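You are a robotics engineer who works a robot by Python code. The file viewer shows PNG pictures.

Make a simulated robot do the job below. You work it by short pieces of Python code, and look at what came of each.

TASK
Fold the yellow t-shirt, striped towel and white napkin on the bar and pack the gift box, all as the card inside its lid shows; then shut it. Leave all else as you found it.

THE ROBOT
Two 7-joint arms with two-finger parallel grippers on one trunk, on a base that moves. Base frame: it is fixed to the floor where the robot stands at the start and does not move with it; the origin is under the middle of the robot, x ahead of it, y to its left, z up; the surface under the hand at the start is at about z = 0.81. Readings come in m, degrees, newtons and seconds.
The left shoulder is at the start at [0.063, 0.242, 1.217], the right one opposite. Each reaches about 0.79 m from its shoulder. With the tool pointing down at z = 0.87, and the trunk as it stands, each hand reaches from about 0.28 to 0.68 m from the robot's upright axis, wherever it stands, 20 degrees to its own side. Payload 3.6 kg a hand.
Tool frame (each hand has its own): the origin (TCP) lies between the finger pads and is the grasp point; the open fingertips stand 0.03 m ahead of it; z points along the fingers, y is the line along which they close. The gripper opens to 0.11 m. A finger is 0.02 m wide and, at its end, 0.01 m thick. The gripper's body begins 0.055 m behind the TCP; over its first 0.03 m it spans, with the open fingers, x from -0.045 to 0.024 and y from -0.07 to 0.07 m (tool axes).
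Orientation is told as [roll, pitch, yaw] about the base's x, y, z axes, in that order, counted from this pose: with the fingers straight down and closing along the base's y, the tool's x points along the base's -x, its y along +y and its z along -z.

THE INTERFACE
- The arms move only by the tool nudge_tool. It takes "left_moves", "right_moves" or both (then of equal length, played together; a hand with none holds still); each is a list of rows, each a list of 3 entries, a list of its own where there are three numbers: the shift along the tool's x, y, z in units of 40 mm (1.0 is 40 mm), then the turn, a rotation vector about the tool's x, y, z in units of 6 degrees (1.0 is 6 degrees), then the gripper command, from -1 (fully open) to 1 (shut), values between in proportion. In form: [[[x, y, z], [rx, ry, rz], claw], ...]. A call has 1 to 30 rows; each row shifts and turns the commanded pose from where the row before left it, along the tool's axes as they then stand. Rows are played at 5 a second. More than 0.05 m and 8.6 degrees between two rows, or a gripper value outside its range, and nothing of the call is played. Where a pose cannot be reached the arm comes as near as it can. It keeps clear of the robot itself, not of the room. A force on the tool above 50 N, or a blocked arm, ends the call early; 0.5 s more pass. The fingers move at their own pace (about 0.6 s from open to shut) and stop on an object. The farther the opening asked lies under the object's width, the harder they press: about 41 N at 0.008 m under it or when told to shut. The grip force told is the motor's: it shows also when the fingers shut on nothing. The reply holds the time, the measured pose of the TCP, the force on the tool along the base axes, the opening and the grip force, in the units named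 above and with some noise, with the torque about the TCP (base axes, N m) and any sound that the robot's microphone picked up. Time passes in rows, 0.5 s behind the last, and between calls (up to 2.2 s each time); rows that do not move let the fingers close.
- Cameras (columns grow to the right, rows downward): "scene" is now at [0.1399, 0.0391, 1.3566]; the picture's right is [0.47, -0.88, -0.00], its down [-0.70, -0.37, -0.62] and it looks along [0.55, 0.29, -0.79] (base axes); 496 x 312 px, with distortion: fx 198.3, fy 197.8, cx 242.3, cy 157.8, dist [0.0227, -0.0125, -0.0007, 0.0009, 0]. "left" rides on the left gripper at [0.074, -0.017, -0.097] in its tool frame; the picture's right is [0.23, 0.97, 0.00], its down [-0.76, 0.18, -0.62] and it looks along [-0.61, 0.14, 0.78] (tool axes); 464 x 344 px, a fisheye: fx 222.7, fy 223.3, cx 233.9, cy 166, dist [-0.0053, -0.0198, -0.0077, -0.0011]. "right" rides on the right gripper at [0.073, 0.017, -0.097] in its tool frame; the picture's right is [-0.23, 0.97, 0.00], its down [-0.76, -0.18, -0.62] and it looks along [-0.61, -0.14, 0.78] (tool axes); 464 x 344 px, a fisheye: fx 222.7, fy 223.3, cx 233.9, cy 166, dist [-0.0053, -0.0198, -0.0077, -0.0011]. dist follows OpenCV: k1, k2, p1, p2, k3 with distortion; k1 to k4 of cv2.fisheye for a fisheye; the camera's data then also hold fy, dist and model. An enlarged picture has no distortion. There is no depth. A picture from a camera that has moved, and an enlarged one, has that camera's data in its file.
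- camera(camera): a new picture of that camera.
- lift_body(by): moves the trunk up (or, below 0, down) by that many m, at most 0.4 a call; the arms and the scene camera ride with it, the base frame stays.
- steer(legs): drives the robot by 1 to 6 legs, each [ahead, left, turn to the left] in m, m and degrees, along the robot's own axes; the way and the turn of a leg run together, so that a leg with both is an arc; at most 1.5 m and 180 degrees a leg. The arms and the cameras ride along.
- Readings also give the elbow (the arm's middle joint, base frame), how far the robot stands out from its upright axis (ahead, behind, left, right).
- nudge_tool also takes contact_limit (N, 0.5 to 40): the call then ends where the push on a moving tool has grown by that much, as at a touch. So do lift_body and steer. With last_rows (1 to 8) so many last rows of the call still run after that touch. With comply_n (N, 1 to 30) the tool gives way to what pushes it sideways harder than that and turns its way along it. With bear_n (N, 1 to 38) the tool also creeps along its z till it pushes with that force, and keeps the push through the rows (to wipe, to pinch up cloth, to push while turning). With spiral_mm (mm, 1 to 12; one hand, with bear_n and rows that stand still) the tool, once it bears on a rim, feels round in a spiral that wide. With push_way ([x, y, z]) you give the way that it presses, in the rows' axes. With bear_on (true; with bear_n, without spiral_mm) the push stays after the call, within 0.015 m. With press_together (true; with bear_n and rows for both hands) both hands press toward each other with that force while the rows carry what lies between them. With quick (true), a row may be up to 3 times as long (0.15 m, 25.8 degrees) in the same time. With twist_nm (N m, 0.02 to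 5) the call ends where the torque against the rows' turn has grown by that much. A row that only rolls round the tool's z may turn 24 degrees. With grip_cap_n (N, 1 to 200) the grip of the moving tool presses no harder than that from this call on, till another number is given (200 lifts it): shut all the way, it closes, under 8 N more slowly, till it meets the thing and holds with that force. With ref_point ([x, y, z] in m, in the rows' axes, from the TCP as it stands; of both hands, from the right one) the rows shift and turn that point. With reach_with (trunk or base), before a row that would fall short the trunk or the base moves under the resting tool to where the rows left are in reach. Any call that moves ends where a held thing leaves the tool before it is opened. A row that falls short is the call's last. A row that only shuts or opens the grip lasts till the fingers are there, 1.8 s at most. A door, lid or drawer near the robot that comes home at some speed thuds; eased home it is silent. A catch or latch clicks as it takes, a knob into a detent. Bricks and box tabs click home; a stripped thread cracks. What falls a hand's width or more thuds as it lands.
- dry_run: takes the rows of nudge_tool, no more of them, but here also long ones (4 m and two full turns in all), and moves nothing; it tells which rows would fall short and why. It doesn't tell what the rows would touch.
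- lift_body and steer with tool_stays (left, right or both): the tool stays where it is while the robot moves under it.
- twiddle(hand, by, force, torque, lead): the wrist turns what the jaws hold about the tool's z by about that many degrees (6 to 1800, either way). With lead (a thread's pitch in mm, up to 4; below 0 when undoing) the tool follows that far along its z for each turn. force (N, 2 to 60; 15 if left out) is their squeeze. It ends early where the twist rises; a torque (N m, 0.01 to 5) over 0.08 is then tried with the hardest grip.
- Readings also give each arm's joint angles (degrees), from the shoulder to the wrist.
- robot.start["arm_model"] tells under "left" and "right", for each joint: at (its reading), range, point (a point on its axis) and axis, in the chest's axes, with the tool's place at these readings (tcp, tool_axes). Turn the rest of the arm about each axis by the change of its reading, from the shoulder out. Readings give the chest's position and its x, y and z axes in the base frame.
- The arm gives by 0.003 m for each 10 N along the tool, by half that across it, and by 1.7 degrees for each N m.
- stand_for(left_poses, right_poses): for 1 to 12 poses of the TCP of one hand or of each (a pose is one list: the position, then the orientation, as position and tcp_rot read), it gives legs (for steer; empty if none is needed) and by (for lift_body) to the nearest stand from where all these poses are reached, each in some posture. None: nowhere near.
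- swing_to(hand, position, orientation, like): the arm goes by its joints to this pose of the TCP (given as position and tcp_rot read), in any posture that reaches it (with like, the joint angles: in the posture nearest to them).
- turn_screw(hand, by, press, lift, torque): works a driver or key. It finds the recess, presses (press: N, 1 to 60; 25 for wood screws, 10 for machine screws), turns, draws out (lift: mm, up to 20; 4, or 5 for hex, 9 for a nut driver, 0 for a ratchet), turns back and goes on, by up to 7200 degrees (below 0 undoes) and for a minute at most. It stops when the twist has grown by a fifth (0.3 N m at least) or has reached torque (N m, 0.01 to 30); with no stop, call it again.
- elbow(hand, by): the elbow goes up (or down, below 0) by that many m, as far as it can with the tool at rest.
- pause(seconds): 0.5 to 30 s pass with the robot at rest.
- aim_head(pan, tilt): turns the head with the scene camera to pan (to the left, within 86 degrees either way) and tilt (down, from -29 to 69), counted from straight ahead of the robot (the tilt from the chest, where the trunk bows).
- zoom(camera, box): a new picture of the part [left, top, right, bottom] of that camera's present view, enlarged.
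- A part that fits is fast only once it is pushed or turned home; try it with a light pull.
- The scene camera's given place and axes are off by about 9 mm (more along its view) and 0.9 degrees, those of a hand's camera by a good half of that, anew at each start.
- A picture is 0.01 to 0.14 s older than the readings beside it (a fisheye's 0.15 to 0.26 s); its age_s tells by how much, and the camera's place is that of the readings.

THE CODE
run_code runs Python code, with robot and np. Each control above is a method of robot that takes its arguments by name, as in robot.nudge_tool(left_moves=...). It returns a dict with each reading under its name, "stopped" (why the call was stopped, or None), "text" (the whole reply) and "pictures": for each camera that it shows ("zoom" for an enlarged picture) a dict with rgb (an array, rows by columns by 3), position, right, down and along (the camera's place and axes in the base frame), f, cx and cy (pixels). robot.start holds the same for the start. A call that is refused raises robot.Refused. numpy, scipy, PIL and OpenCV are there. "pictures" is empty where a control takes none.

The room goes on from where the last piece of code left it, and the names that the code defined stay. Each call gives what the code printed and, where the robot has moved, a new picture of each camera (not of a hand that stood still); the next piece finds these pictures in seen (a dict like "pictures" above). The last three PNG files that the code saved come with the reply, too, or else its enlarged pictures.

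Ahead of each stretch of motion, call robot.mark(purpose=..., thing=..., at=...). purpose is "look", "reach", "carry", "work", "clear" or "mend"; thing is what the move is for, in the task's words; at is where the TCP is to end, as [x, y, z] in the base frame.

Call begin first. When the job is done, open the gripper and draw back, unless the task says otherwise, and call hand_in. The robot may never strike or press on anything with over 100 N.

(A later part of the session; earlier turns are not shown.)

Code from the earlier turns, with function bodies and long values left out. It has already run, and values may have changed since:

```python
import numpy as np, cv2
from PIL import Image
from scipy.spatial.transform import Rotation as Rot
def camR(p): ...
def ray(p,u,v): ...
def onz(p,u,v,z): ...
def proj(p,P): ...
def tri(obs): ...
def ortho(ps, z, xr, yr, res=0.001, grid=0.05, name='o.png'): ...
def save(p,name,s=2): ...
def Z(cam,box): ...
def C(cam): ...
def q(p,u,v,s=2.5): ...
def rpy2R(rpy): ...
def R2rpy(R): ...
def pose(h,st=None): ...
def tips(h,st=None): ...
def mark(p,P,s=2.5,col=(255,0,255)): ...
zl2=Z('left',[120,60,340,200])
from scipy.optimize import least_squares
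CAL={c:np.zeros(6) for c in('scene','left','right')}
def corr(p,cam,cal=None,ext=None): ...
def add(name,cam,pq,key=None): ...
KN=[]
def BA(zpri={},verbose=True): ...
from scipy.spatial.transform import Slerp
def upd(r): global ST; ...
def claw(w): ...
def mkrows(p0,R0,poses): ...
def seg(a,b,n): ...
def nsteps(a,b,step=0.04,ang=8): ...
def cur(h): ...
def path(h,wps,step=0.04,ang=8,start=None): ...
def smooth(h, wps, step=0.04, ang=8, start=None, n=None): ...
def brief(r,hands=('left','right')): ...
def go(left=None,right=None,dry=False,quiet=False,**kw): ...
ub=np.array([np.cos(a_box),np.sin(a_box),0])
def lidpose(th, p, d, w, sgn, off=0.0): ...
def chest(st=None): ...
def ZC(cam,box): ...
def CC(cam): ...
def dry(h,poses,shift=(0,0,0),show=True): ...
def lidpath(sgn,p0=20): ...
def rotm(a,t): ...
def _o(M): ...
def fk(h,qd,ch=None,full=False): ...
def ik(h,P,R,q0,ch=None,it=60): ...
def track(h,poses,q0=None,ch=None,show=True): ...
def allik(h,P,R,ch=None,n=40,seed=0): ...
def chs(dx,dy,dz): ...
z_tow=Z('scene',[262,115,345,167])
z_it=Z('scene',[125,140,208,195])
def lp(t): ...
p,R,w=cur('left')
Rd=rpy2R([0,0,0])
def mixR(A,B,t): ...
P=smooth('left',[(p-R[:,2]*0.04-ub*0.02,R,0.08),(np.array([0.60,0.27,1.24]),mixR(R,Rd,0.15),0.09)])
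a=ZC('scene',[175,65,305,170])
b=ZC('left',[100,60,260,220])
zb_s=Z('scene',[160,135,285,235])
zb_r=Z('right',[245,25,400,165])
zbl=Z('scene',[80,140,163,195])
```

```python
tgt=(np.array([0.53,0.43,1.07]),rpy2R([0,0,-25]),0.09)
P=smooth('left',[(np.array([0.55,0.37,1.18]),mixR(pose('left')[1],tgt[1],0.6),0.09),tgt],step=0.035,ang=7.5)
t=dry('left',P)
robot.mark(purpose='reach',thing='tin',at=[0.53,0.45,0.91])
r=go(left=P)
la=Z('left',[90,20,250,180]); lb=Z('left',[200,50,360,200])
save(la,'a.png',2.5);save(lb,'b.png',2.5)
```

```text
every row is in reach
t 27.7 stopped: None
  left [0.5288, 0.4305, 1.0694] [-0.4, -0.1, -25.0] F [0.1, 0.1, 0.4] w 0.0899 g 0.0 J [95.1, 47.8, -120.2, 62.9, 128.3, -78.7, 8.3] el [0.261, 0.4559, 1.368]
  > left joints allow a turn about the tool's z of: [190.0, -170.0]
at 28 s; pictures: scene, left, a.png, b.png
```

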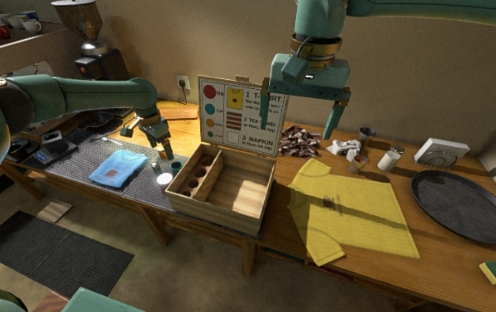

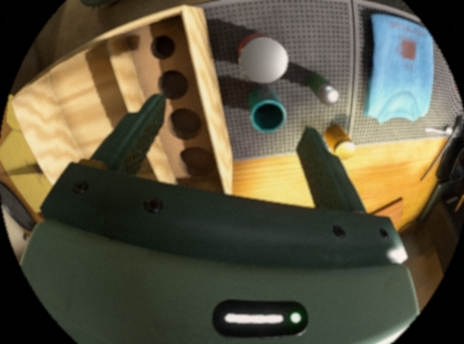

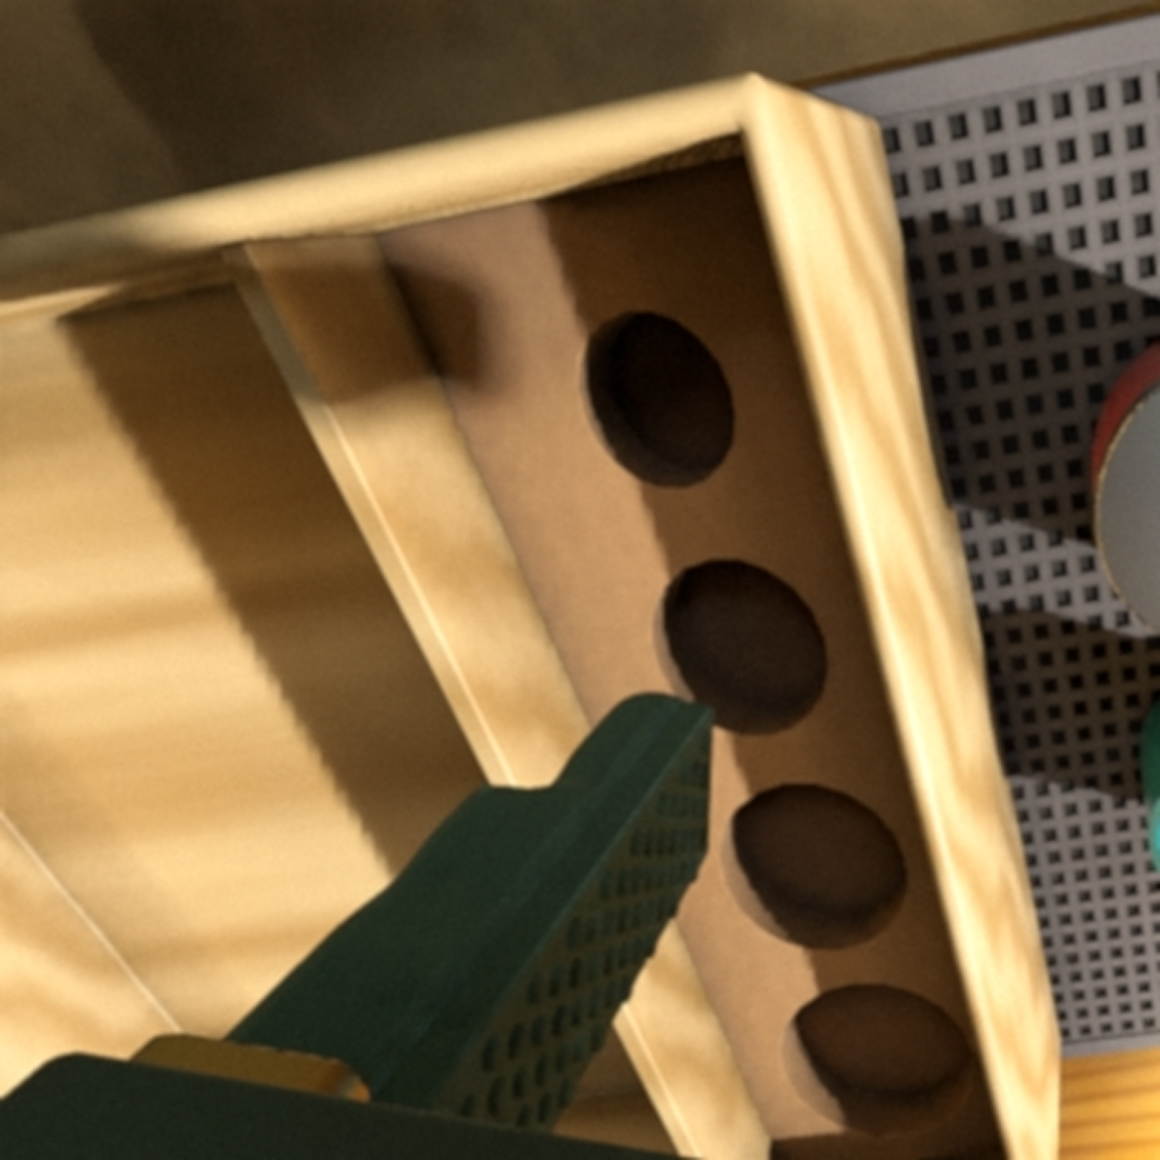

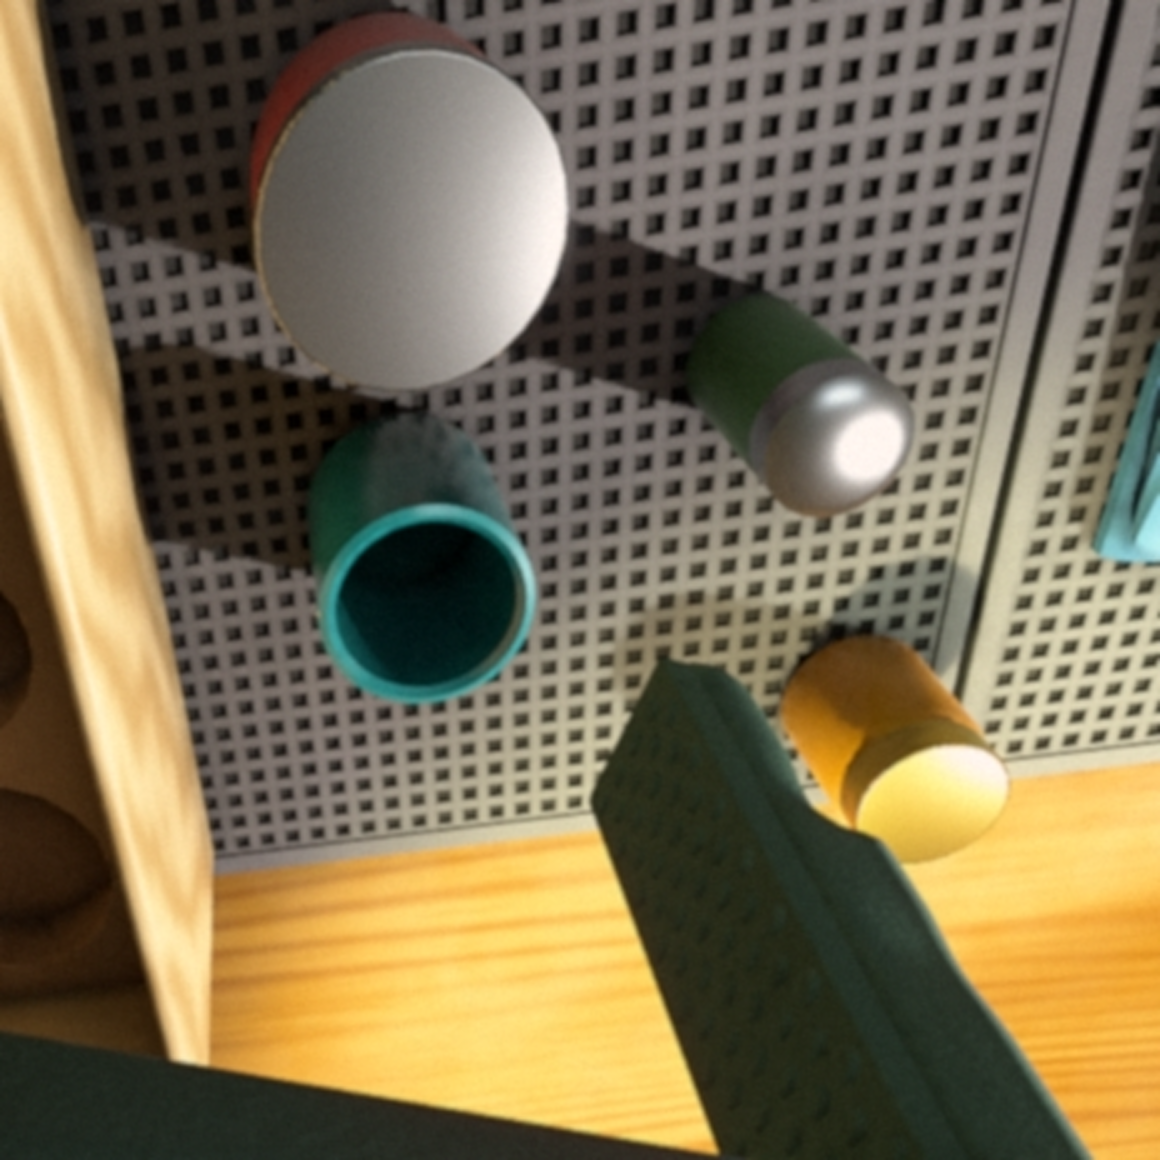

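```python
for n,c,pq,k in [('rFL','left',q(la,752,73),'left1'),('rFL','scene',q(zb_s,169,438),'scene1'),('rFL','right',q(zb_r,965,269),'right1'),
 ('rFR','scene',q(zb_s,905,657),'scene1'),('rFR','right',q(zb_r,38,465),'right1'),
 ('rBL','scene',q(zb_s,447,65),'scene1'),('rBL','right',q(zb_r,735,936),'right1'),
 ('rBR','scene',q(zb_s,1036,196),'scene1'),('rBR','right',q(zb_r,96,1024),'right1'),
 ('divF','left',q(la,234,246),'left1'),('divF','scene',q(zb_s,382,490),'scene1'),('divF','right',q(zb_r,656,352),'right1'),
 ('baseFL','left',q(la,880,124),'left1'),('baseFL','scene',q(zb_s,246,596),'scene1'),('baseFL','left',q(zl2,693,244),'left0'),
 ('FL','scene',q(z_it,583,710),'scene1'),('BR','scene',q(z_tow,221,655),'scene1'),('W','scene',q(z_it,1131,516),'scene1'),
 ('blueC','scene',q(z_it,376,268),'scene1'),('blueC','left',q(lb,1094,551),'left1'),('blueC','right',q(zb_r,1135,643),'right1'),
 ('baseFR','right',q(zb_r,19,435),'right1'),
 ]:
    if n!='baseFL' and n!='W': add(n,c,pq,k)
KN.append(('left',q(la,712,710),tips('left')[1],None)); KN.append(('left',q(la,706,848),tips('left')[0],None))
cal,E,X=BA(zpri={'hemF':(0.815,0.003),'hemN':(0.815,0.003),'neckF':(0.815,0.004)})
CAL.update(cal)
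def circfit(obs,x0,fixz=None):
    # obs: list of (corrected picture, list of (u,v) at 2.5x)
    def f(x):
        z=fixz if fixz is not None else x[3]; r=[]
        for p,L in obs:
            for u,v in L:
                P=onz(*q(p,u,v),z); r.append((np.hypot(P[0]-x[0],P[1]-x[1])-x[2]))
        return np.array(r)*1000
    s=least_squares(f,x0[:3] if fixz is not None else x0,x_scale=0.01); return s.x,np.sqrt(np.mean(s.fun**2)).round(2)
cla,clb=corr(la,'left',ext=E['left1']),corr(lb,'left',ext=E['left1']); cs=corr(zb_s,'scene',ext=E['scene1']); cr=corr(zb_r,'right',ext=E['right1']); ci=corr(z_it,'scene',ext=E['scene1'])
HO={
'cocoa':[(cla,[(645,311),(700,340),(733,410),(720,466),(675,487),(615,455),(580,380),(592,335)]),(cs,[(345,437),(373,460),(308,466),(320,447),(364,479)]),(cr,[(718,378),(737,405),(715,452),(680,468),(655,440),(675,395)])],
'honey':[(cla,[(725,559),(790,580),(827,650),(805,715),(760,733),(675,685),(655,620),(675,577)]),(cs,[(400,349),(434,372),(415,405),(382,415),(350,392),(365,360)]),(cr,[(685,507),(712,540),(690,587),(643,608),(616,575),(645,520)])],
'cup':[(cla,[(800,784),(870,805),(907,870),(885,925),(830,948),(750,915),(721,850),(745,802)]),(cs,[(455,259),(495,285),(470,322),(435,332),(398,305),(415,272)]),(cr,[(655,638),(688,675),(660,722),(610,743),(585,728),(605,660)])],
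'tin':[(cla,[(870,985),(945,1010),(976,1065),(945,1120),(885,1134),(810,1105),(783,1050),(810,1003)]),(cs,[(510,167),(545,175),(500,245),(462,235),(446,208),(468,177)]),(cr,[(625,767),(660,800),(640,850),(580,787)])]}
HOLE={}
for k,o in HO.items(): print(k,*circfit(o,[0.55,0.34,0.02,0.86]))
IT={
'tin':[(clb,[(420,50),(520,85),(568,205),(530,320),(410,389),(300,350),(257,235),(300,110)]),(ci,[(620,464),(698,520),(660,590),(560,627),(482,570),(530,490)]),(cr,[(1000,393),(1040,430),(1000,510),(930,552),(884,510),(925,425)])],
'cup':[(clb,[(430,503),(505,530),(536,595),(500,670),(420,702),(345,675),(320,615),(350,540)]),(ci,[(770,297),(838,340),(735,420),(670,370),(705,317)]),(cr,[(905,606),(936,635),(905,692),(850,715),(821,690),(855,625)])],
'honey':[(clb,[(950,744),(1008,785),(975,840),(915,862),(858,812),(890,765)]),(ci,[(565,75),(602,100),(575,140),(525,152),(483,125),(510,87)]),(cr,[(1090,732),(1116,752),(1090,787),(1050,801),(1030,782),(1055,745)])],
'cocoa':[(clb,[(840,360),(895,385),(913,425),(880,490),(820,517),(768,490),(750,440),(785,377)]),(ci,[(460,307),(505,330),(398,355),(420,320)]),(cr,[(1110,532),(1143,560),(1120,598),(1085,607)])]}
for k,o in IT.items(): print(k,*circfit(o,[0.55,0.45,0.02,0.88]))
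```

```text
cost 35.66749175245897
scene [ 1.2872  0.9011 -9.8226] [ 0.2922  0.2199 -0.585 ]
left [-0.5952  6.916   7.6347] [-0.2158 -0.2951 -0.4369]
right [-0.7952  1.8683  6.6752] [0.0533 0.3262 0.0284]
left0 [-0.384  -1.7224  0.8187] [-0.1068  0.0019 -0.1238]
left1 [ 2.0145 -0.7772  1.1429] [-0.0504 -0.1031  0.0832]
right0 [-0.706   1.7895 -1.3356] [ 0.1296 -0.1071  0.1016]
right1 [ 0.5289  1.2877 -0.5833] [0.0742 0.0427 0.0247]
scene1 [-0.7888  0.469   0.0378] [ 0.1266  0.0596 -0.0187]
BR [0.6997 0.0318 0.9489] [0.1, 0.5, 0.8, 0.3]
E [0.51   0.146  0.9471] [0.3, 0.8, 1.1]
FL [0.4402 0.394  0.9457] [0.5, 0.3, 0.5, 0.8]
FR [0.4218 0.0466 0.9479] [0.2, 0.8, 0.6, 0.4]
W [0.5338 0.2861 0.9484] [0.3, 0.7, 0.6]
baseFR [0.4213 0.0458 0.82  ] [0.5, 0.5, 0.6, 0.1]
blueC [0.6645 0.6486 0.8157] [0.3, 0.1, 0.2]
divF [0.4433 0.2941 0.9246] [0.4, 2.9, 0.3]
hemF [ 0.819  -0.4778  0.815 ] [0.2, 0.2]
hemN [ 0.4958 -0.4949  0.8152] [0.1, 0.1]
matFR [0.4135 0.0374 0.8155] [1.1, 0.1, 0.7]
neckF [ 0.6854 -0.0381  0.8137] [1.3, 0.6]
rBL [0.7364 0.3902 0.9225] [1.1, 0.8]
rBR [0.7004 0.0312 0.9409] [0.7, 0.4]
rFL [0.4415 0.3953 0.9362] [0.2, 0.3, 0.3]
rFR [0.4229 0.0459 0.9385] [0.2, 0.2]
sleeve2 [ 0.439  -0.252   0.8193] [4.1, 1.5, 0.4]
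tabBL [0.4316 0.2464 0.9454] [0.7, 0.9, 0.1, 0.5]
tabBR [0.4285 0.1956 0.9478] [0.6, 0.6, 0.3]
tabFL [0.4145 0.2468 0.9449] [1.2, 0.5, 0.2, 0.6]
tabFR [0.4119 0.1965 0.9468] [0.7, 0.1, 0.5]
[1.1, 1.5, 2.3, 1.9, 1.1, 0.9, 1.4, 1.2, 0.6, 0.4, 0.7, 1.4, 3.3]
cocoa [0.4824 0.3417 0.0168 0.8789] 0.55
honey [0.5376 0.3394 0.0219 0.8783] 0.48
cup [0.6007 0.3363 0.0265 0.8787] 0.53
tin [0.4743 0.3049 0.166  1.2187] 6.82
tin [0.5304 0.4646 0.031  0.8808] 0.78
cup [0.6153 0.4595 0.0264 0.8749] 0.64
honey [0.7031 0.5887 0.0201 0.8707] 0.77
cocoa [0.59   0.5492 0.0172 0.881 ] 1.51
at 28 s; pictures: none, as the robot has not moved
```

```python
for k,o in HO.items(): print(k,*circfit(o,[0.65,0.34,0.03,0.86],fixz=0.8785),*circfit(o[:1],[0.65,0.34,0.03,0.86],fixz=0.8785))
for k,z in(('tin',0.881),('cup',0.875),('honey',0.871),('cocoa',0.881)): print(k,*circfit(IT[k][:1],[0.55,0.45,0.02,0.88],fixz=z))
# bottoms of the things on the mat
for k,L in dict(tin=[(253,170),(280,75),(330,30),(390,12),(440,22)],cup=[(310,500),(330,445),(370,417),(420,408),(460,427)],honey=[(782,712),(800,670),(850,637),(900,643)],cocoa=[(688,375),(705,325),(750,291),(790,302)]).items():
    print('bottom',k,*circfit([(clb,L)],[*circfit(IT[k],[0.55,0.45,0.02,0.88])[0][:2],0.02,0.82],fixz=0.817))
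_=ortho([cla,clb],0.8785,(0.42,0.76),(0.26,0.63),res=0.0003,grid=0.02)
```

```text
cocoa [0.4824 0.3418 0.0168] 0.57 [0.4828 0.3415 0.0169] 0.26
honey [0.5375 0.3394 0.0219] 0.48 [0.5378 0.3395 0.0219] 0.27
cup [0.6008 0.3363 0.0265] 0.53 [0.6012 0.3362 0.0268] 0.34
tin [0.674  0.333  0.0318] 0.82 [0.6741 0.3329 0.0318] 0.27
tin [0.5304 0.4645 0.0307] 0.17
cup [0.6153 0.4594 0.0261] 0.2
honey [0.7022 0.5884 0.0196] 0.23
cocoa [0.5893 0.5492 0.0171] 1.09
bottom tin [0.5294 0.4639 0.0305] 0.15
bottom cup [0.6107 0.4586 0.0246] 0.22
bottom honey [0.6984 0.5858 0.0199] 0.29
bottom cocoa [0.59   0.5504 0.0148] 0.41
at 28 s; pictures: o.png
```

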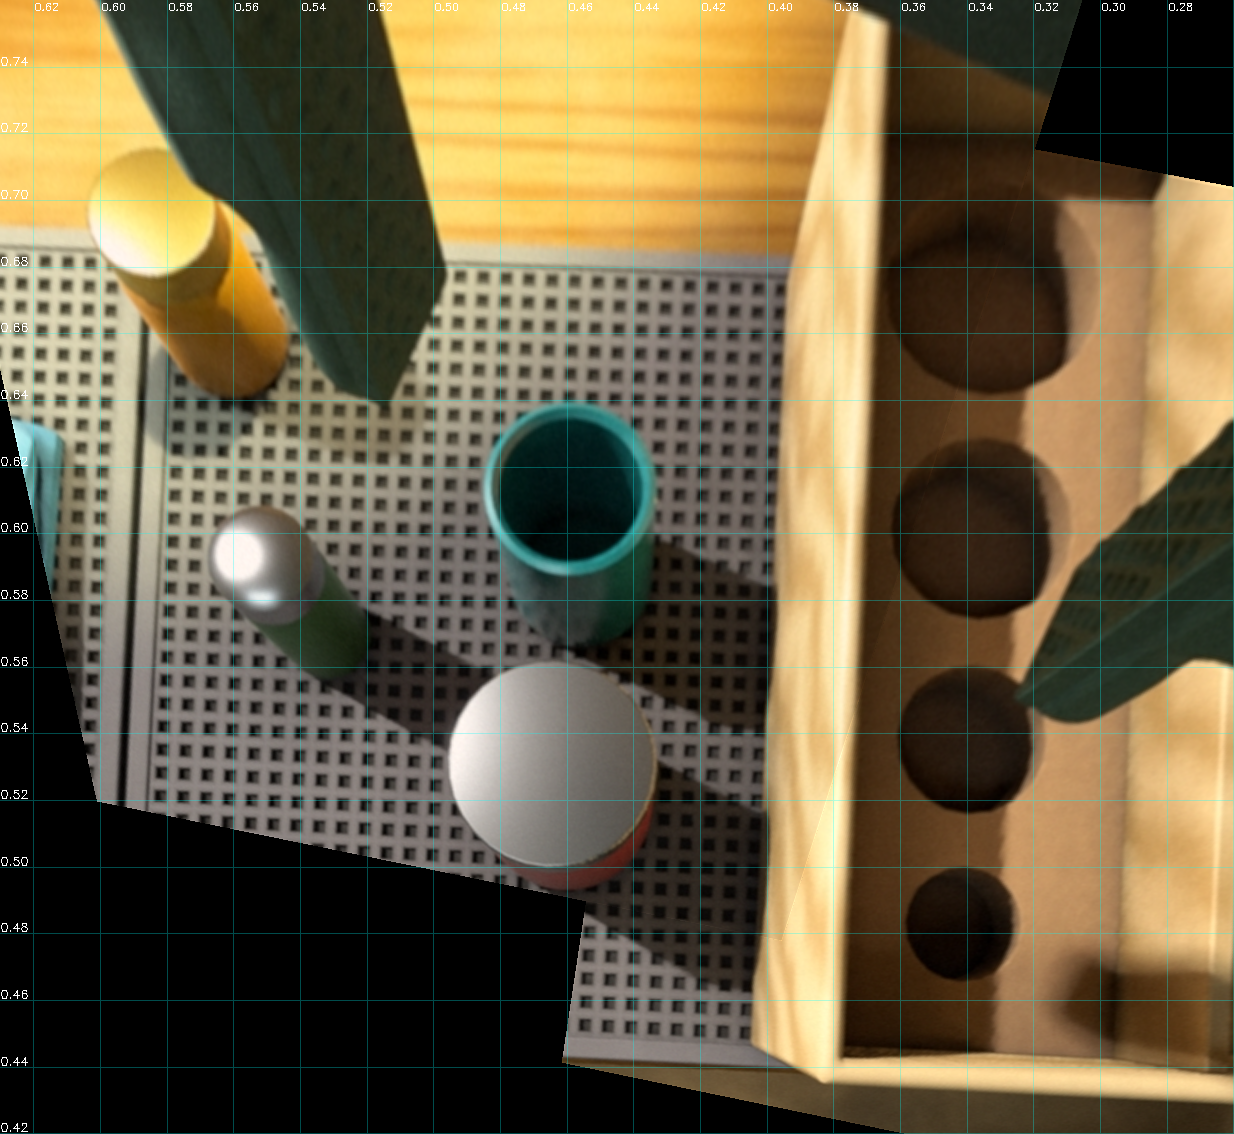

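```python
robot.mark(purpose='reach',thing='tin',at=[0.53,0.4645,0.901])
r=upd(robot.steer(legs=[[0.15,0.10,0]],tool_stays='left')); brief(r)
if not r['stopped']:
    r=upd(robot.lift_body(by=-0.13,tool_stays='left')); brief(r)
print(r['robot x, y, heading'],r['chest position'],r['chest axes'],r['stands out'])
```

```text
t 31.9 stopped: None
  left [0.5281, 0.424, 1.0702] [-0.4, -0.1, -25.4] F [0.1, 0.0, 0.0] w 0.0899 g 0.0 J [106.9, 63.0, -130.1, 114.6, 105.9, -73.9, 45.8] el [0.3439, 0.6051, 1.3941]
  right [0.584, 0.0965, 1.3217] [0.0, 0.5, -0.6] F [-0.1, -0.1, 0.2] w 0.1099 g 0.1 J [121.2, 8.0, -103.9, 81.1, -92.2, 104.3, -143.9] el [0.4549, -0.1619, 1.517]
t 34.5 stopped: None
  left [0.5279, 0.4243, 1.0707] [-0.4, -0.2, -25.3] F [-0.1, -0.2, 0.1] w 0.0899 g 0.1 J [131.6, 70.7, -126.7, 124.0, 127.9, -97.6, 53.8] el [0.32, 0.6239, 1.2991]
  right [0.5838, 0.0962, 1.1921] [0.0, 0.4, -0.6] F [0.2, 0.2, -0.1] w 0.1099 g 0.1 J [125.6, 9.9, -101.8, 87.6, -92.5, 103.7, -138.7] el [0.477, -0.173, 1.3899]
[0.1505, 0.0952, -0.1] [0.1853, 0.0963, 1.2415] [[0.9947, -0.0054, -0.103], [0.0054, 1.0, -0.0002], [0.103, -0.0004, 0.9947]] [0.5, 0.31, 0.6, 0.33]
at 35 s; pictures: scene, right, left
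```

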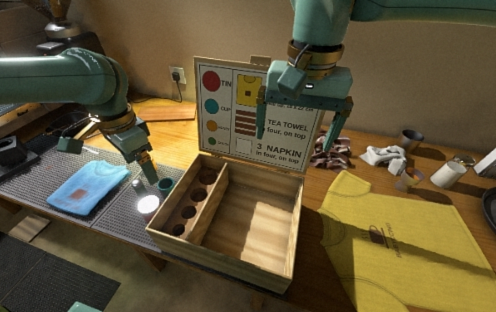

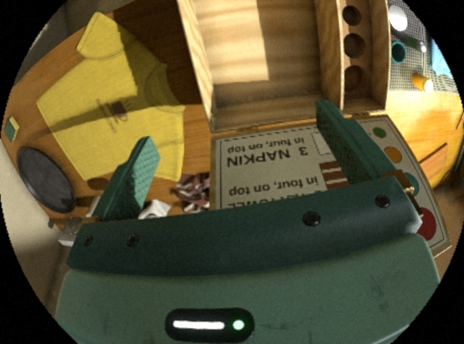

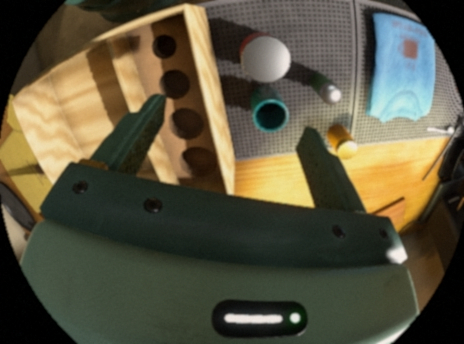

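```python
def shift_between(pa,pb,z,c,half=0.04,res=0.0004):
    # where a feature at c in pa lies in pb, minus c
    xr=(c[0]-half,c[0]+half);yr=(c[1]-half,c[1]+half); m=0.02
    A=ortho(pa,z,xr,yr,res,0,None); B=ortho(pb,z,(xr[0]-m,xr[1]+m),(yr[0]-m,yr[1]+m),res,0,None)
    g=lambda I: (lambda G: G-cv2.GaussianBlur(G,(0,0),12))(cv2.GaussianBlur(np.log(I.astype(np.float32)+15),(0,0),1.5))
    M=cv2.matchTemplate(g(B),g(A),cv2.TM_CCOEFF_NORMED); _,mx,_,(u,v)=cv2.minMaxLoc(M)
    return np.array([m-v*res,m-u*res]),round(mx,2)
la2=ZC('left',[90,20,250,180]); lb2=ZC('left',[200,50,360,200])
HOLE=dict(cocoa=np.array([0.4828,0.3415]),honey=np.array([0.5378,0.3395]),cup=np.array([0.6012,0.3362]),tin=np.array([0.6741,0.3329]))
ITEM=dict(tin=np.array([0.5304,0.4645,0.882]),cup=np.array([0.6153,0.4594,0.875]),honey=np.array([0.7022,0.5884,0.871]),cocoa=np.array([0.5893,0.5492,0.881]))
for k in HOLE: print(k,*shift_between(cla,la2,0.8785,HOLE[k],0.03))
for k in ITEM: print(k,*shift_between(clb,lb2,ITEM[k][2],ITEM[k],0.03))
sc=ZC('scene',[120,150,250,250]); rc=ZC('right',[320,0,440,110])
save(sc,'a.png',2.5);save(rc,'b.png',2.5)
```

```text
cocoa [-0.004  -0.0024] 0.95
honey [-0.004  -0.0028] 0.89
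cup [-0.004  -0.0032] 0.85
tin [-0.0036 -0.0028] 0.88
tin [-0.0032 -0.0024] 0.85
cup [-0.0032 -0.0024] 0.98
honey [-0.002 -0.002] 0.64
cocoa [-0.0028 -0.002 ] 0.97
at 35 s; pictures: a.png, b.png
```

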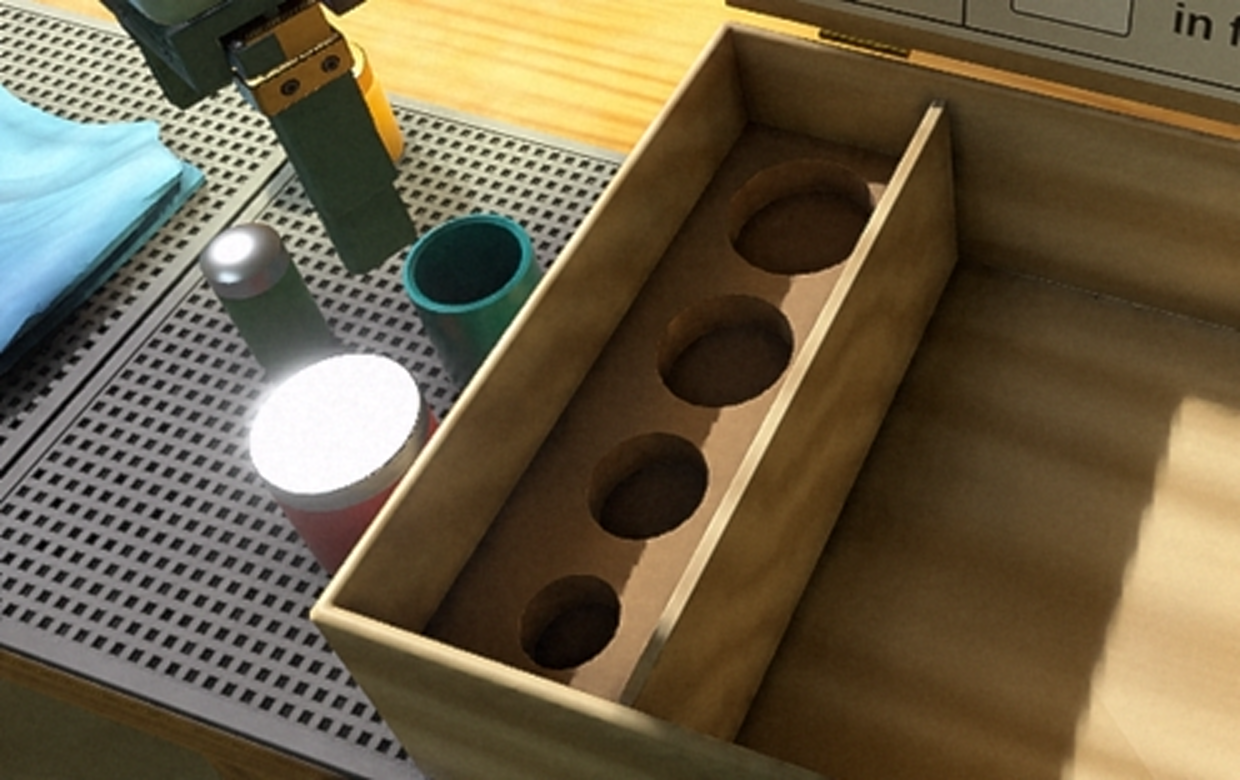

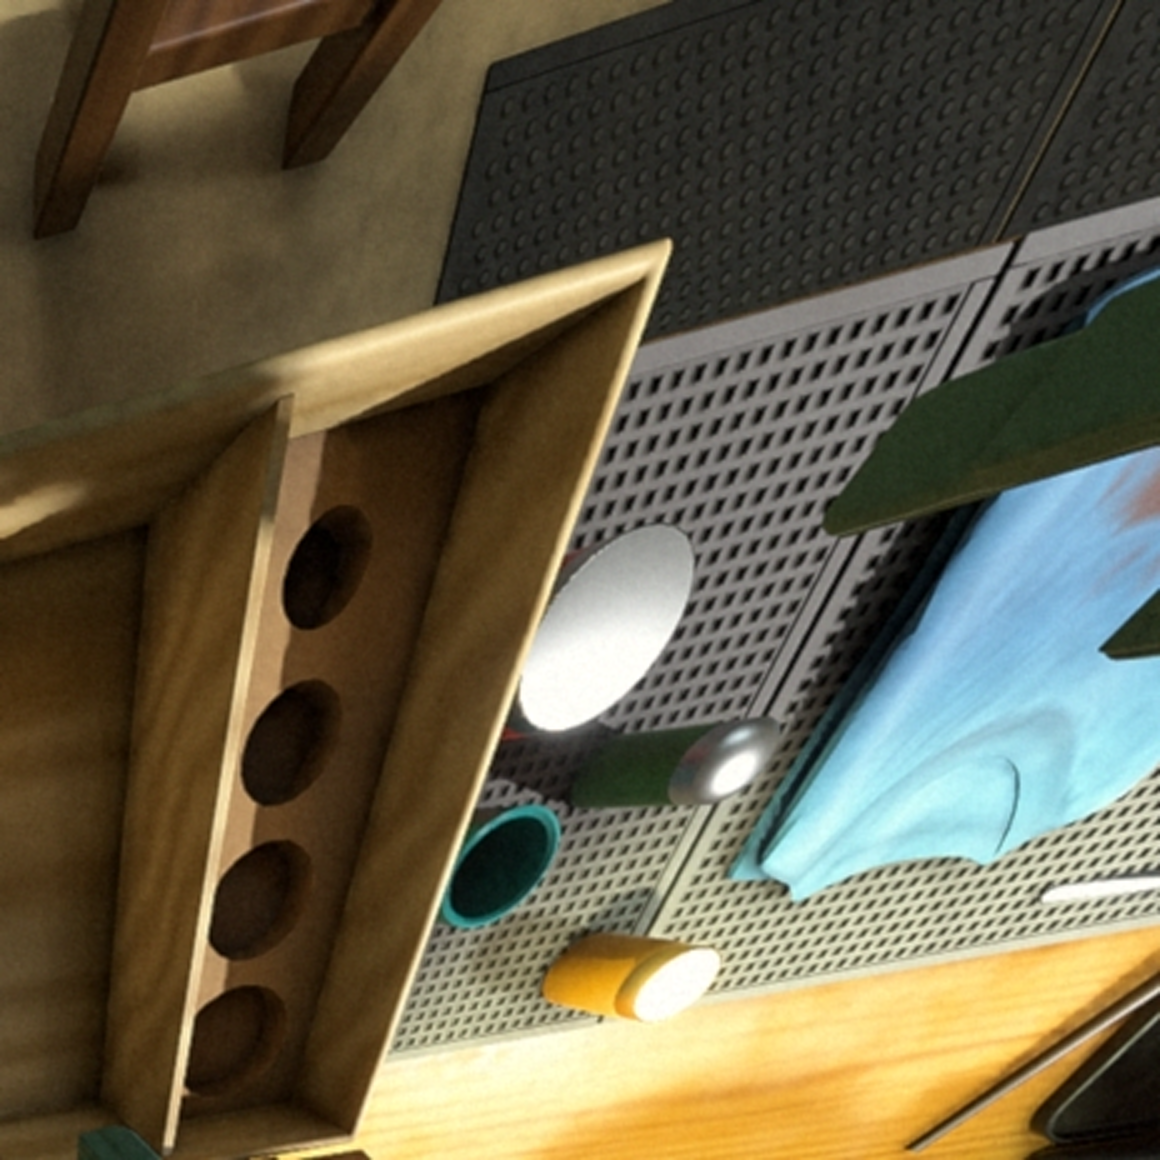

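```python
off=np.array([-0.0037,-0.0027])
for k in HOLE: HOLE[k]=HOLE[k]+off
for k in ITEM: ITEM[k][:2]+=np.array([-0.003,-0.0023])
def autocirc(p,c,r,z,band=0.004,name=None,fixr=False,angs=None,sign=0):
    res=0.0002; h=r+0.015; xr=(c[0]-h,c[0]+h);yr=(c[1]-h,c[1]+h)
    I=ortho(p,z,xr,yr,res,0,None); G=cv2.GaussianBlur(np.log(I.astype(np.float32)+10),(0,0),2)
    A=np.radians(angs if angs is not None else np.arange(0,360,5)); rs=np.arange(r-band,r+band,res); Q=[];Wt=[]
    for t in A:
        x=c[0]+rs*np.cos(t);y=c[1]+rs*np.sin(t)
        pr=cv2.remap(G,((yr[1]-y)/res).astype(np.float32)[None],((xr[1]-x)/res).astype(np.float32)[None],cv2.INTER_LINEAR)[0]
        g=np.gradient(pr,axis=0); g=np.linalg.norm(g,axis=1) if sign==0 else sign*g.sum(1)
        i=np.argmax(g); Q.append((x[i],y[i]))
    Q=np.array(Q); best=None; rng=np.random.default_rng(0)
    for _ in range(600):
        S=Q[rng.choice(len(Q),3,replace=False)]
        try: s=np.linalg.solve(np.c_[2*S,np.ones(3)],(S**2).sum(1))
        except: continue
        rr=np.sqrt(s[2]+s[0]**2+s[1]**2)
        if abs(rr-r)>(0.0008 if fixr else 0.003): continue
        inl=np.abs(np.hypot(*(Q-s[:2]).T)-rr)<0.0004
        if best is None or inl.sum()>best.sum(): best=inl
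    s=least_squares(lambda x:(np.hypot(*(Q[best]-x[:2]).T)-(r if fixr else x[2]))*1e3,[c[0],c[1],r]).x
    cv2.circle(I,(int((yr[1]-s[1])/res),int((xr[1]-s[0])/res)),int(s[2]/res),(255,0,255),1)
    for a_,b_ in zip(Q,best): cv2.circle(I,(int((yr[1]-a_[1])/res),int((xr[1]-a_[0])/res)),2,(0,255,0) if b_ else (255,0,0),-1)
    if name: Image.fromarray(I).save(name)
    return s,int(best.sum()),I
def view(cam,P,rad,cal=True):
    # enlarged picture round a point
    p=CC(cam); P=np.array(P,float); d=P-p['position']; d/=np.linalg.norm(d)
    e1=np.cross(d,p['down']);e1/=np.linalg.norm(e1);e2=np.cross(d,e1)
    uv=proj(p,[P+rad*(a*e1+b*e2) for a in(-1,1) for b in(-1,1)]); H_,W_=p['rgb'].shape[:2]
    lo=np.clip(uv.min(0),0,[W_-20,H_-20]);hi=np.clip(uv.max(0),lo+15,[W_,H_])
    return ZC(cam,[lo[0],lo[1],hi[0],hi[1]])
def tipP(tip,R,w): return (np.array(tip,float)-R[:,2]*0.03,R,w)
Rt=rpy2R([0,-10,-3])
c=ITEM['tin']
pre=tipP([c[0]+0.001,c[1],c[2]+0.025],Rt,0.082)
P=smooth('left',[pre],step=0.03,ang=6)
dry('left',P+[tipP([c[0],c[1],0.87],Rt,0.08),tipP([c[0],c[1],1.02],Rt,0.08),tipP([*HOLE['tin'],1.02],Rt,0.08),tipP([*HOLE['tin'],0.91],Rt,0.08)])
r=go(left=P)
v=view('left',c,0.05)
s,n,_=autocirc(v,c,0.0305,c[2],name='a.png'); print(s,n)
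print(circfit([(dict(clb,position=clb['position']+np.array([-0.003,-0.0023,0])),IT['tin'][0][1])],[0.53,0.46,0.03,0.88],fixz=0.882))
```

```text
every row is in reach
t 36.0 stopped: None
  left [0.5236, 0.4627, 0.9357] [-0.1, -10.0, -3.0] F [-0.2, -0.3, -0.1] w 0.0815 g 0.2 J [104.9, 79.8, -123.9, 124.6, 88.7, -72.4, 67.7] el [0.2889, 0.64, 1.235]
  > left joints allow a turn about the tool's z of: [240.0, -100.0]
[0.5282 0.4636 0.0306] 52
(array([0.5271, 0.4621, 0.0306]), np.float64(0.17))
at 36 s; pictures: scene, left, a.png
```

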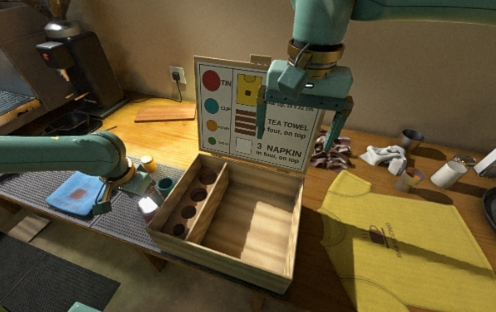

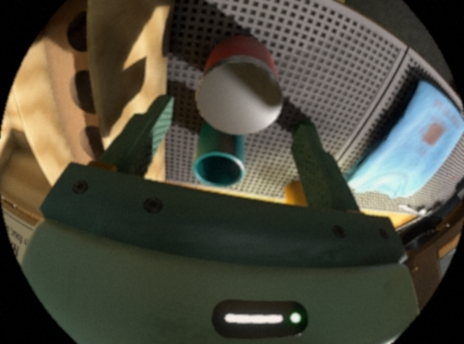

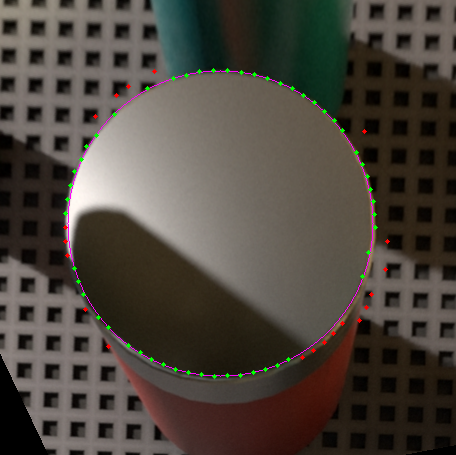

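```python
v=view('left',ITEM['cup'],0.04)
print('cup',autocirc(v,ITEM['cup'],0.0261,0.875)[:2])
ITEM['tin'][:2]=[0.528,0.463]; c=ITEM['tin']
g=tipP([c[0]+0.001,c[1],0.868],Rt,0.078)
robot.mark(purpose='reach',thing='tin',at=list(map(float,g[0])))
r=go(left=path('left',[g],step=0.02))
r=go(left=[(g[0],Rt,0.045)],grip_cap_n=15)
GP=cur('left')
```

```text
cup (array([0.613 , 0.4593, 0.0242]), 32)
t 37.0 stopped: None
  left [0.5229, 0.4628, 0.898] [-0.1, -10.0, -3.1] F [0.0, -0.2, 0.1] w 0.0773 g 0.2 J [98.9, 76.8, -125.1, 121.2, 81.6, -65.2, 67.9] el [0.3031, 0.6361, 1.2269]
  > left joints allow a turn about the tool's z of: [240.0, -100.0]
t 38.2 stopped: None
  left [0.5248, 0.4633, 0.8969] [0.2, -9.8, -3.1] F [-0.3, 0.0, 0.1] w 0.0619 g 4.0 J [98.7, 76.4, -125.0, 120.7, 81.8, -65.4, 68.0] el [0.3051, 0.6349, 1.226]
  > left joints allow a turn about the tool's z of: [240.0, -100.0]
at 38 s; pictures: scene, left, 140_zoom.png
```

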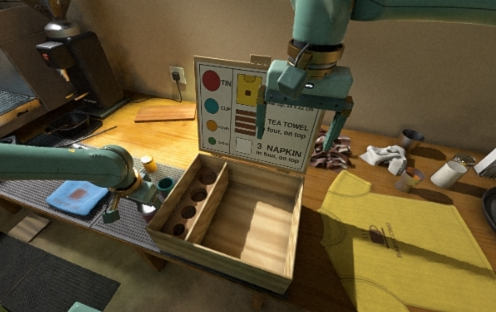

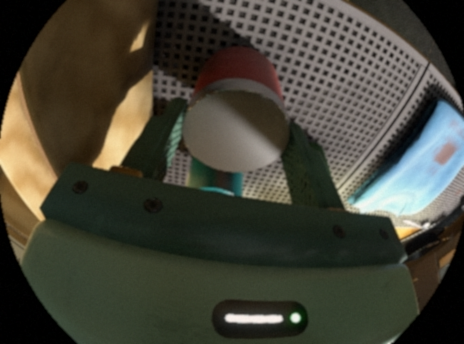

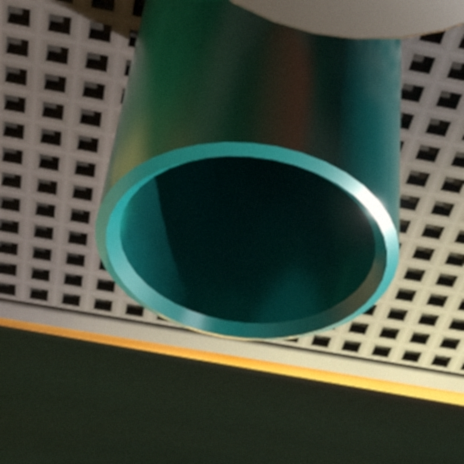

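```python
print(robot.camera(camera='left').keys())
v=view('left',ITEM['tin'],0.045)
s,n,I1=autocirc(v,ITEM['tin'],0.0306,0.882); print(s,n, v['position'])
p,R,w=cur('left'); rel=s[:2]-p[:2]; print('tin - tcp',rel)
hv=np.array([*(HOLE['tin']-rel),p[2]+0.14])
robot.mark(purpose='carry',thing='tin',at=[float(hv[0]),float(hv[1]),0.943])
P=smooth('left',[(p+[0,0,0.05],Rt,w),(p+[0.01,-0.01,0.135],Rt,w),((p+hv)/2*[1,1,0]+[0,0,p[2]+0.155],Rt,w),(hv,Rt,w)],step=0.03)
r=go(left=P+[P[-1]])
v=view('left',[*HOLE['tin'],0.8785],0.05)
s2,n,I2=autocirc(v,HOLE['tin'],0.0318,0.8785,fixr=True,angs=np.arange(90,275,3)); print(s2,n,HOLE['tin'])
top=pose('left')[0]+[*rel,0.882-p[2]]
v=view('left',top,0.045); s3,n,I3=autocirc(v,top,0.0306,top[2]); print(s3,n,top)
Image.fromarray(np.hstack([cv2.resize(I,(450,450)) for I in(I1,I2,I3)])).save('a.png')
```

```text
dict_keys(['stopped', 'text', 'taken', 'pictures'])
[0.5293 0.464  0.0311] 44 [0.4449 0.4528 0.9794]
tin - tcp [0.0045 0.0007]
t 41.3 stopped: None
  left [0.6659, 0.3305, 1.0376] [-0.2, -10.2, -3.0] F [0.0, 0.3, -1.0] w 0.0616 g 12.0 J [109.3, 45.9, -110.6, 101.4, 113.3, -84.3, 77.0] el [0.44, 0.541, 1.283]
  > left joints allow a turn about the tool's z of: [260.0, -110.0]
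[0.6705 0.3328 0.0318] 50 [0.6704 0.3302]
[0.6703 0.3309 0.031 ] 44 [0.6704 0.3312 1.0227]
at 41 s; pictures: scene, left, a.png
```

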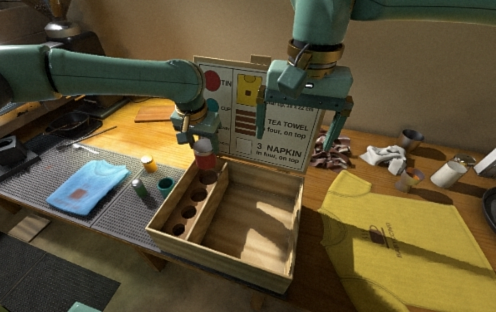

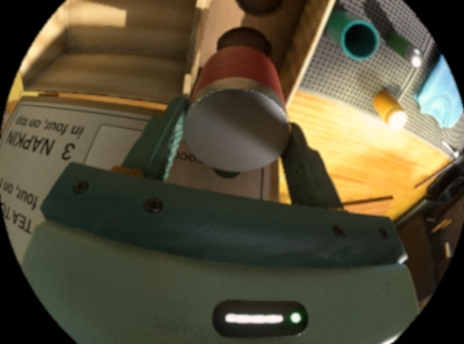

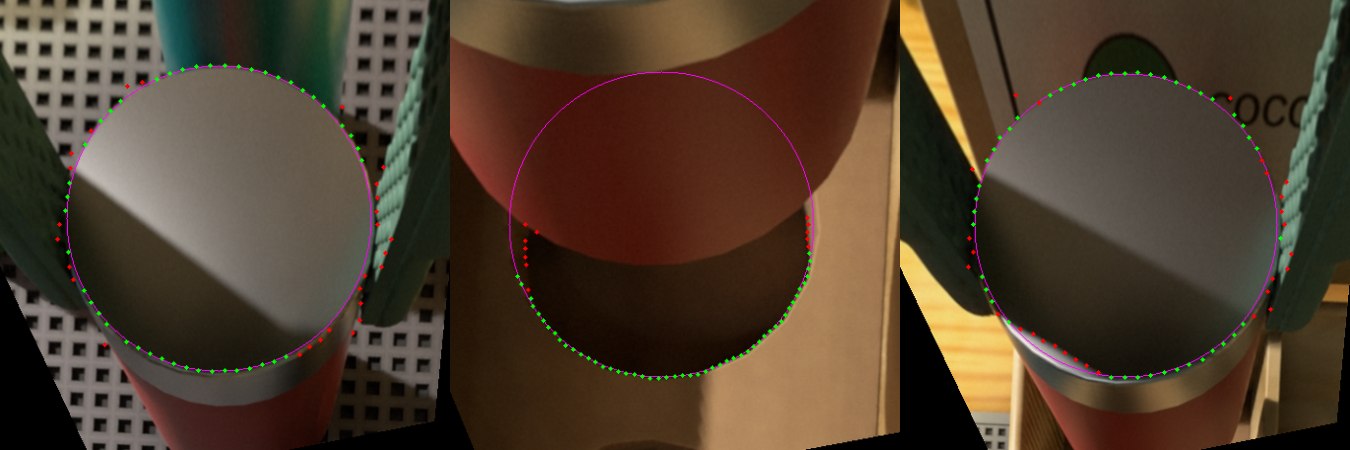

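```python
p,R,w=cur('left'); xy=p[:2]+[0.0002,0.0012]
r=go(left=path('left',[(np.array([*xy,0.968]),Rt,w)],step=0.025)+[(np.array([*xy,0.968]),Rt,w)])
r=go(left=path('left',[(np.array([*xy,0.934]),Rt,w)],step=0.004),contact_limit=3.5)
print('bottom z',0.816+pose('left')[0][2]-0.8969)
```

```text
t 42.5 stopped: None
  left [0.6658, 0.3315, 0.9672] [0.3, -10.0, -3.0] F [-0.3, -0.1, -0.8] w 0.0616 g 12.4 J [100.5, 44.6, -111.7, 99.1, 103.4, -77.2, 76.1] el [0.4489, 0.536, 1.2469]
  > left joints allow a turn about the tool's z of: [250.0, -100.0]
t 44.8 stopped: stopped in row 9 (left hand): the force on the tool changed by as much as was asked; the commanded pose now lies on the row's line, as far along as the tool got
  left [0.666, 0.3316, 0.942] [0.3, -10.0, -3.0] F [1.1, 0.2, -1.6] w 0.0616 g 12.1 J [97.3, 43.9, -111.9, 97.5, 100.0, -74.6, 75.7] el [0.4509, 0.5331, 1.233]
  > left joints allow a turn about the tool's z of: [250.0, -100.0]
  > stopped in row 9 (left hand): the force on the tool changed by as much as was asked; the commanded pose now lies on the row's line, as far along as the tool got
bottom z 0.8611
at 45 s; pictures: scene, left
```

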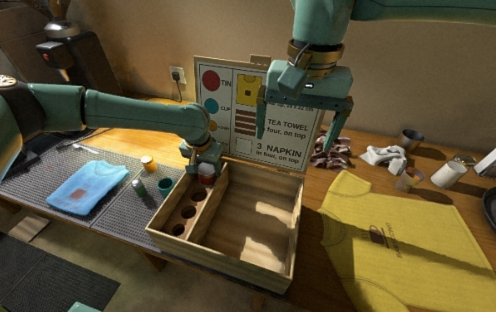

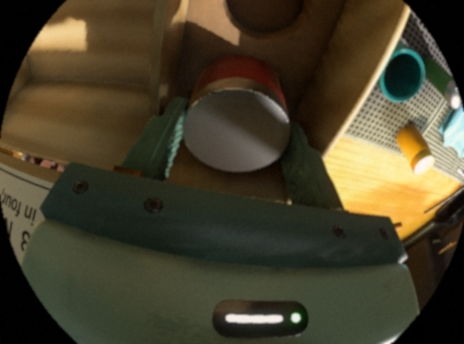

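```python
p,R,w=cur('left')
robot.mark(purpose='clear',thing='tin',at=list(map(float,p+[0,0,0.05])))
r=go(left=[(p,R,0.068)],quiet=True); print(r['left_width'],r['left_contact_force'])
Rc=rpy2R([0,0,-38]); c=ITEM['cup']
pre=tipP([c[0],c[1],c[2]+0.022],Rc,0.072)
robot.mark(purpose='reach',thing='cup',at=[float(c[0]),float(c[1]),0.892])
P=smooth('left',[(p+[-0.002,0,0.035],R,0.068),(p+[-0.015,0.02,0.07],R,0.07),(np.array([0.618,0.435,1.0]),Rc,0.072),(pre[0]+[0,0,0.03],Rc,0.072),pre],step=0.03,ang=7)
dry('left',P)
r=go(left=P+[P[-1]])
v=view('left',c,0.045); s,n,I1=autocirc(v,c,0.0255,c[2],band=0.003); print(s,n,c)
Image.fromarray(I1).save('a.png')
save(view('scene',[0.6,0.33,0.9],0.14),'b.png',2)
```

```text
0.0675 [0.7, -1.2, -0.9]
every row is in reach
t 48.3 stopped: None
  left [0.612, 0.4579, 0.9262] [-0.3, -0.3, -37.7] F [-0.1, 0.1, 0.2] w 0.0714 g 0.0 J [94.6, 61.5, -110.4, 97.6, 109.7, -81.0, 22.5] el [0.3809, 0.5979, 1.223]
  > left joints allow a turn about the tool's z of: [200.0, -160.0]
[0.614  0.4583 0.0245] 34 [0.6123 0.4571 0.875 ]
at 48 s; pictures: scene, left, a.png, b.png
```

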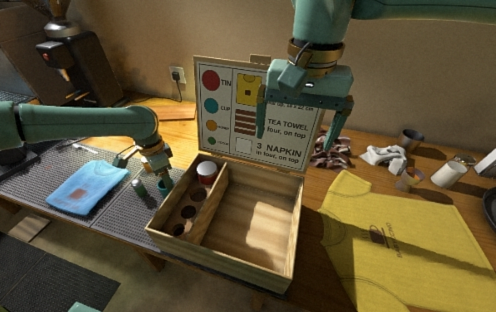

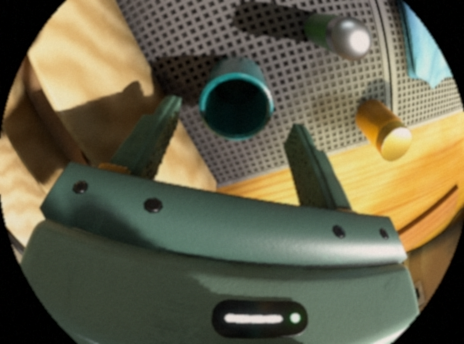

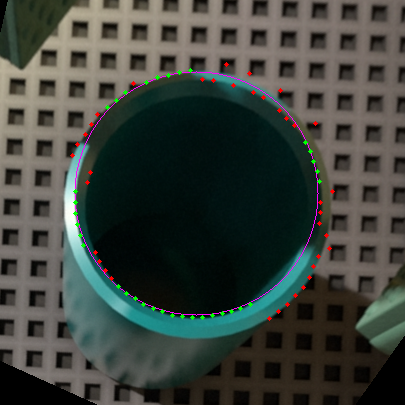

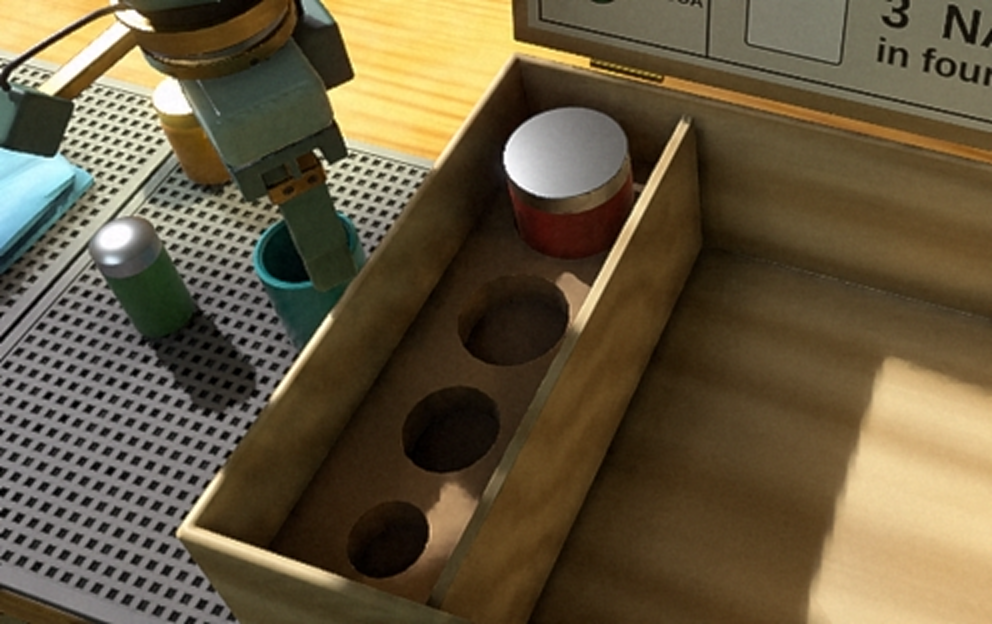

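```python
ITEM['cup']=np.array([0.6115,0.4583,0.877]); c=ITEM['cup']
g=tipP([c[0],c[1],0.863],Rc,0.068)
def grip(h,g,wshut,cap):
    r=go(**{h:path(h,[g],step=0.018)+[g,(g[0],g[1],wshut),(g[0],g[1],wshut)]},grip_cap_n=cap)
    return r
r=grip('left',g,0.035,15)
v=view('left',c,0.045); I1=ortho(v,c[2],(c[0]-.04,c[0]+.04),(c[1]-.04,c[1]+.04),0.0002,0,None)
cv2.circle(I1,(200,200),int(0.026/0.0002),(255,0,255),1)
p,R,w=cur('left'); zg=p[2]; rel=c[:2]-p[:2]; print(rel)
hv=np.array([*(HOLE['cup']+[0.0002,0.0012]-rel),p[2]+0.135])
robot.mark(purpose='carry',thing='cup',at=[float(hv[0]),float(hv[1]),float(zg+0.045)])
P=smooth('left',[(p+[0,0,0.05],R,w),(p+[0.0,-0.008,0.135],R,w),((p+hv)/2*[1,1,0]+[0,0,p[2]+0.152],Rc,w),(hv,Rc,w)],step=0.03)
r=go(left=P+[P[-1]])
v=view('left',[*HOLE['cup'],0.8785],0.05)
s2,n,I2=autocirc(v,HOLE['cup'],0.0268,0.8785,fixr=True,angs=np.arange(45,240,3)); print(s2,n,HOLE['cup'])
top=pose('left')[0]+[*rel,c[2]-zg]
v=view('left',top,0.045); I3=ortho(v,top[2],(top[0]-.04,top[0]+.04),(top[1]-.04,top[1]+.04),0.0002,0,None)
cv2.circle(I3,(200,200),int(0.026/0.0002),(255,0,255),1); print(top)
Image.fromarray(np.hstack([cv2.resize(I,(450,450)) for I in(I1,I2,I3)])).save('a.png')
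```

```text
t 51.3 stopped: None
  left [0.6114, 0.458, 0.8933] [-0.2, 0.3, -38.3] F [-0.2, 0.3, 0.0] w 0.0514 g 12.2 J [90.1, 59.6, -110.5, 94.8, 106.2, -76.8, 20.6] el [0.3881, 0.592, 1.209]
  > left joints allow a turn about the tool's z of: [190.0, -150.0]
[0.0001 0.0003]
t 53.8 stopped: None
  left [0.5969, 0.3334, 1.0275] [0.1, -0.1, -38.2] F [0.3, 0.1, -0.8] w 0.0514 g 12.3 J [107.2, 50.6, -108.2, 110.6, 121.4, -94.0, 48.9] el [0.425, 0.56, 1.273]
  > left joints allow a turn about the tool's z of: [260.0, -140.0]
[0.5971 0.3358 0.0268] 51 [0.5975 0.3335]
[0.597  0.3337 1.0112]
at 54 s; pictures: scene, left, a.png
```

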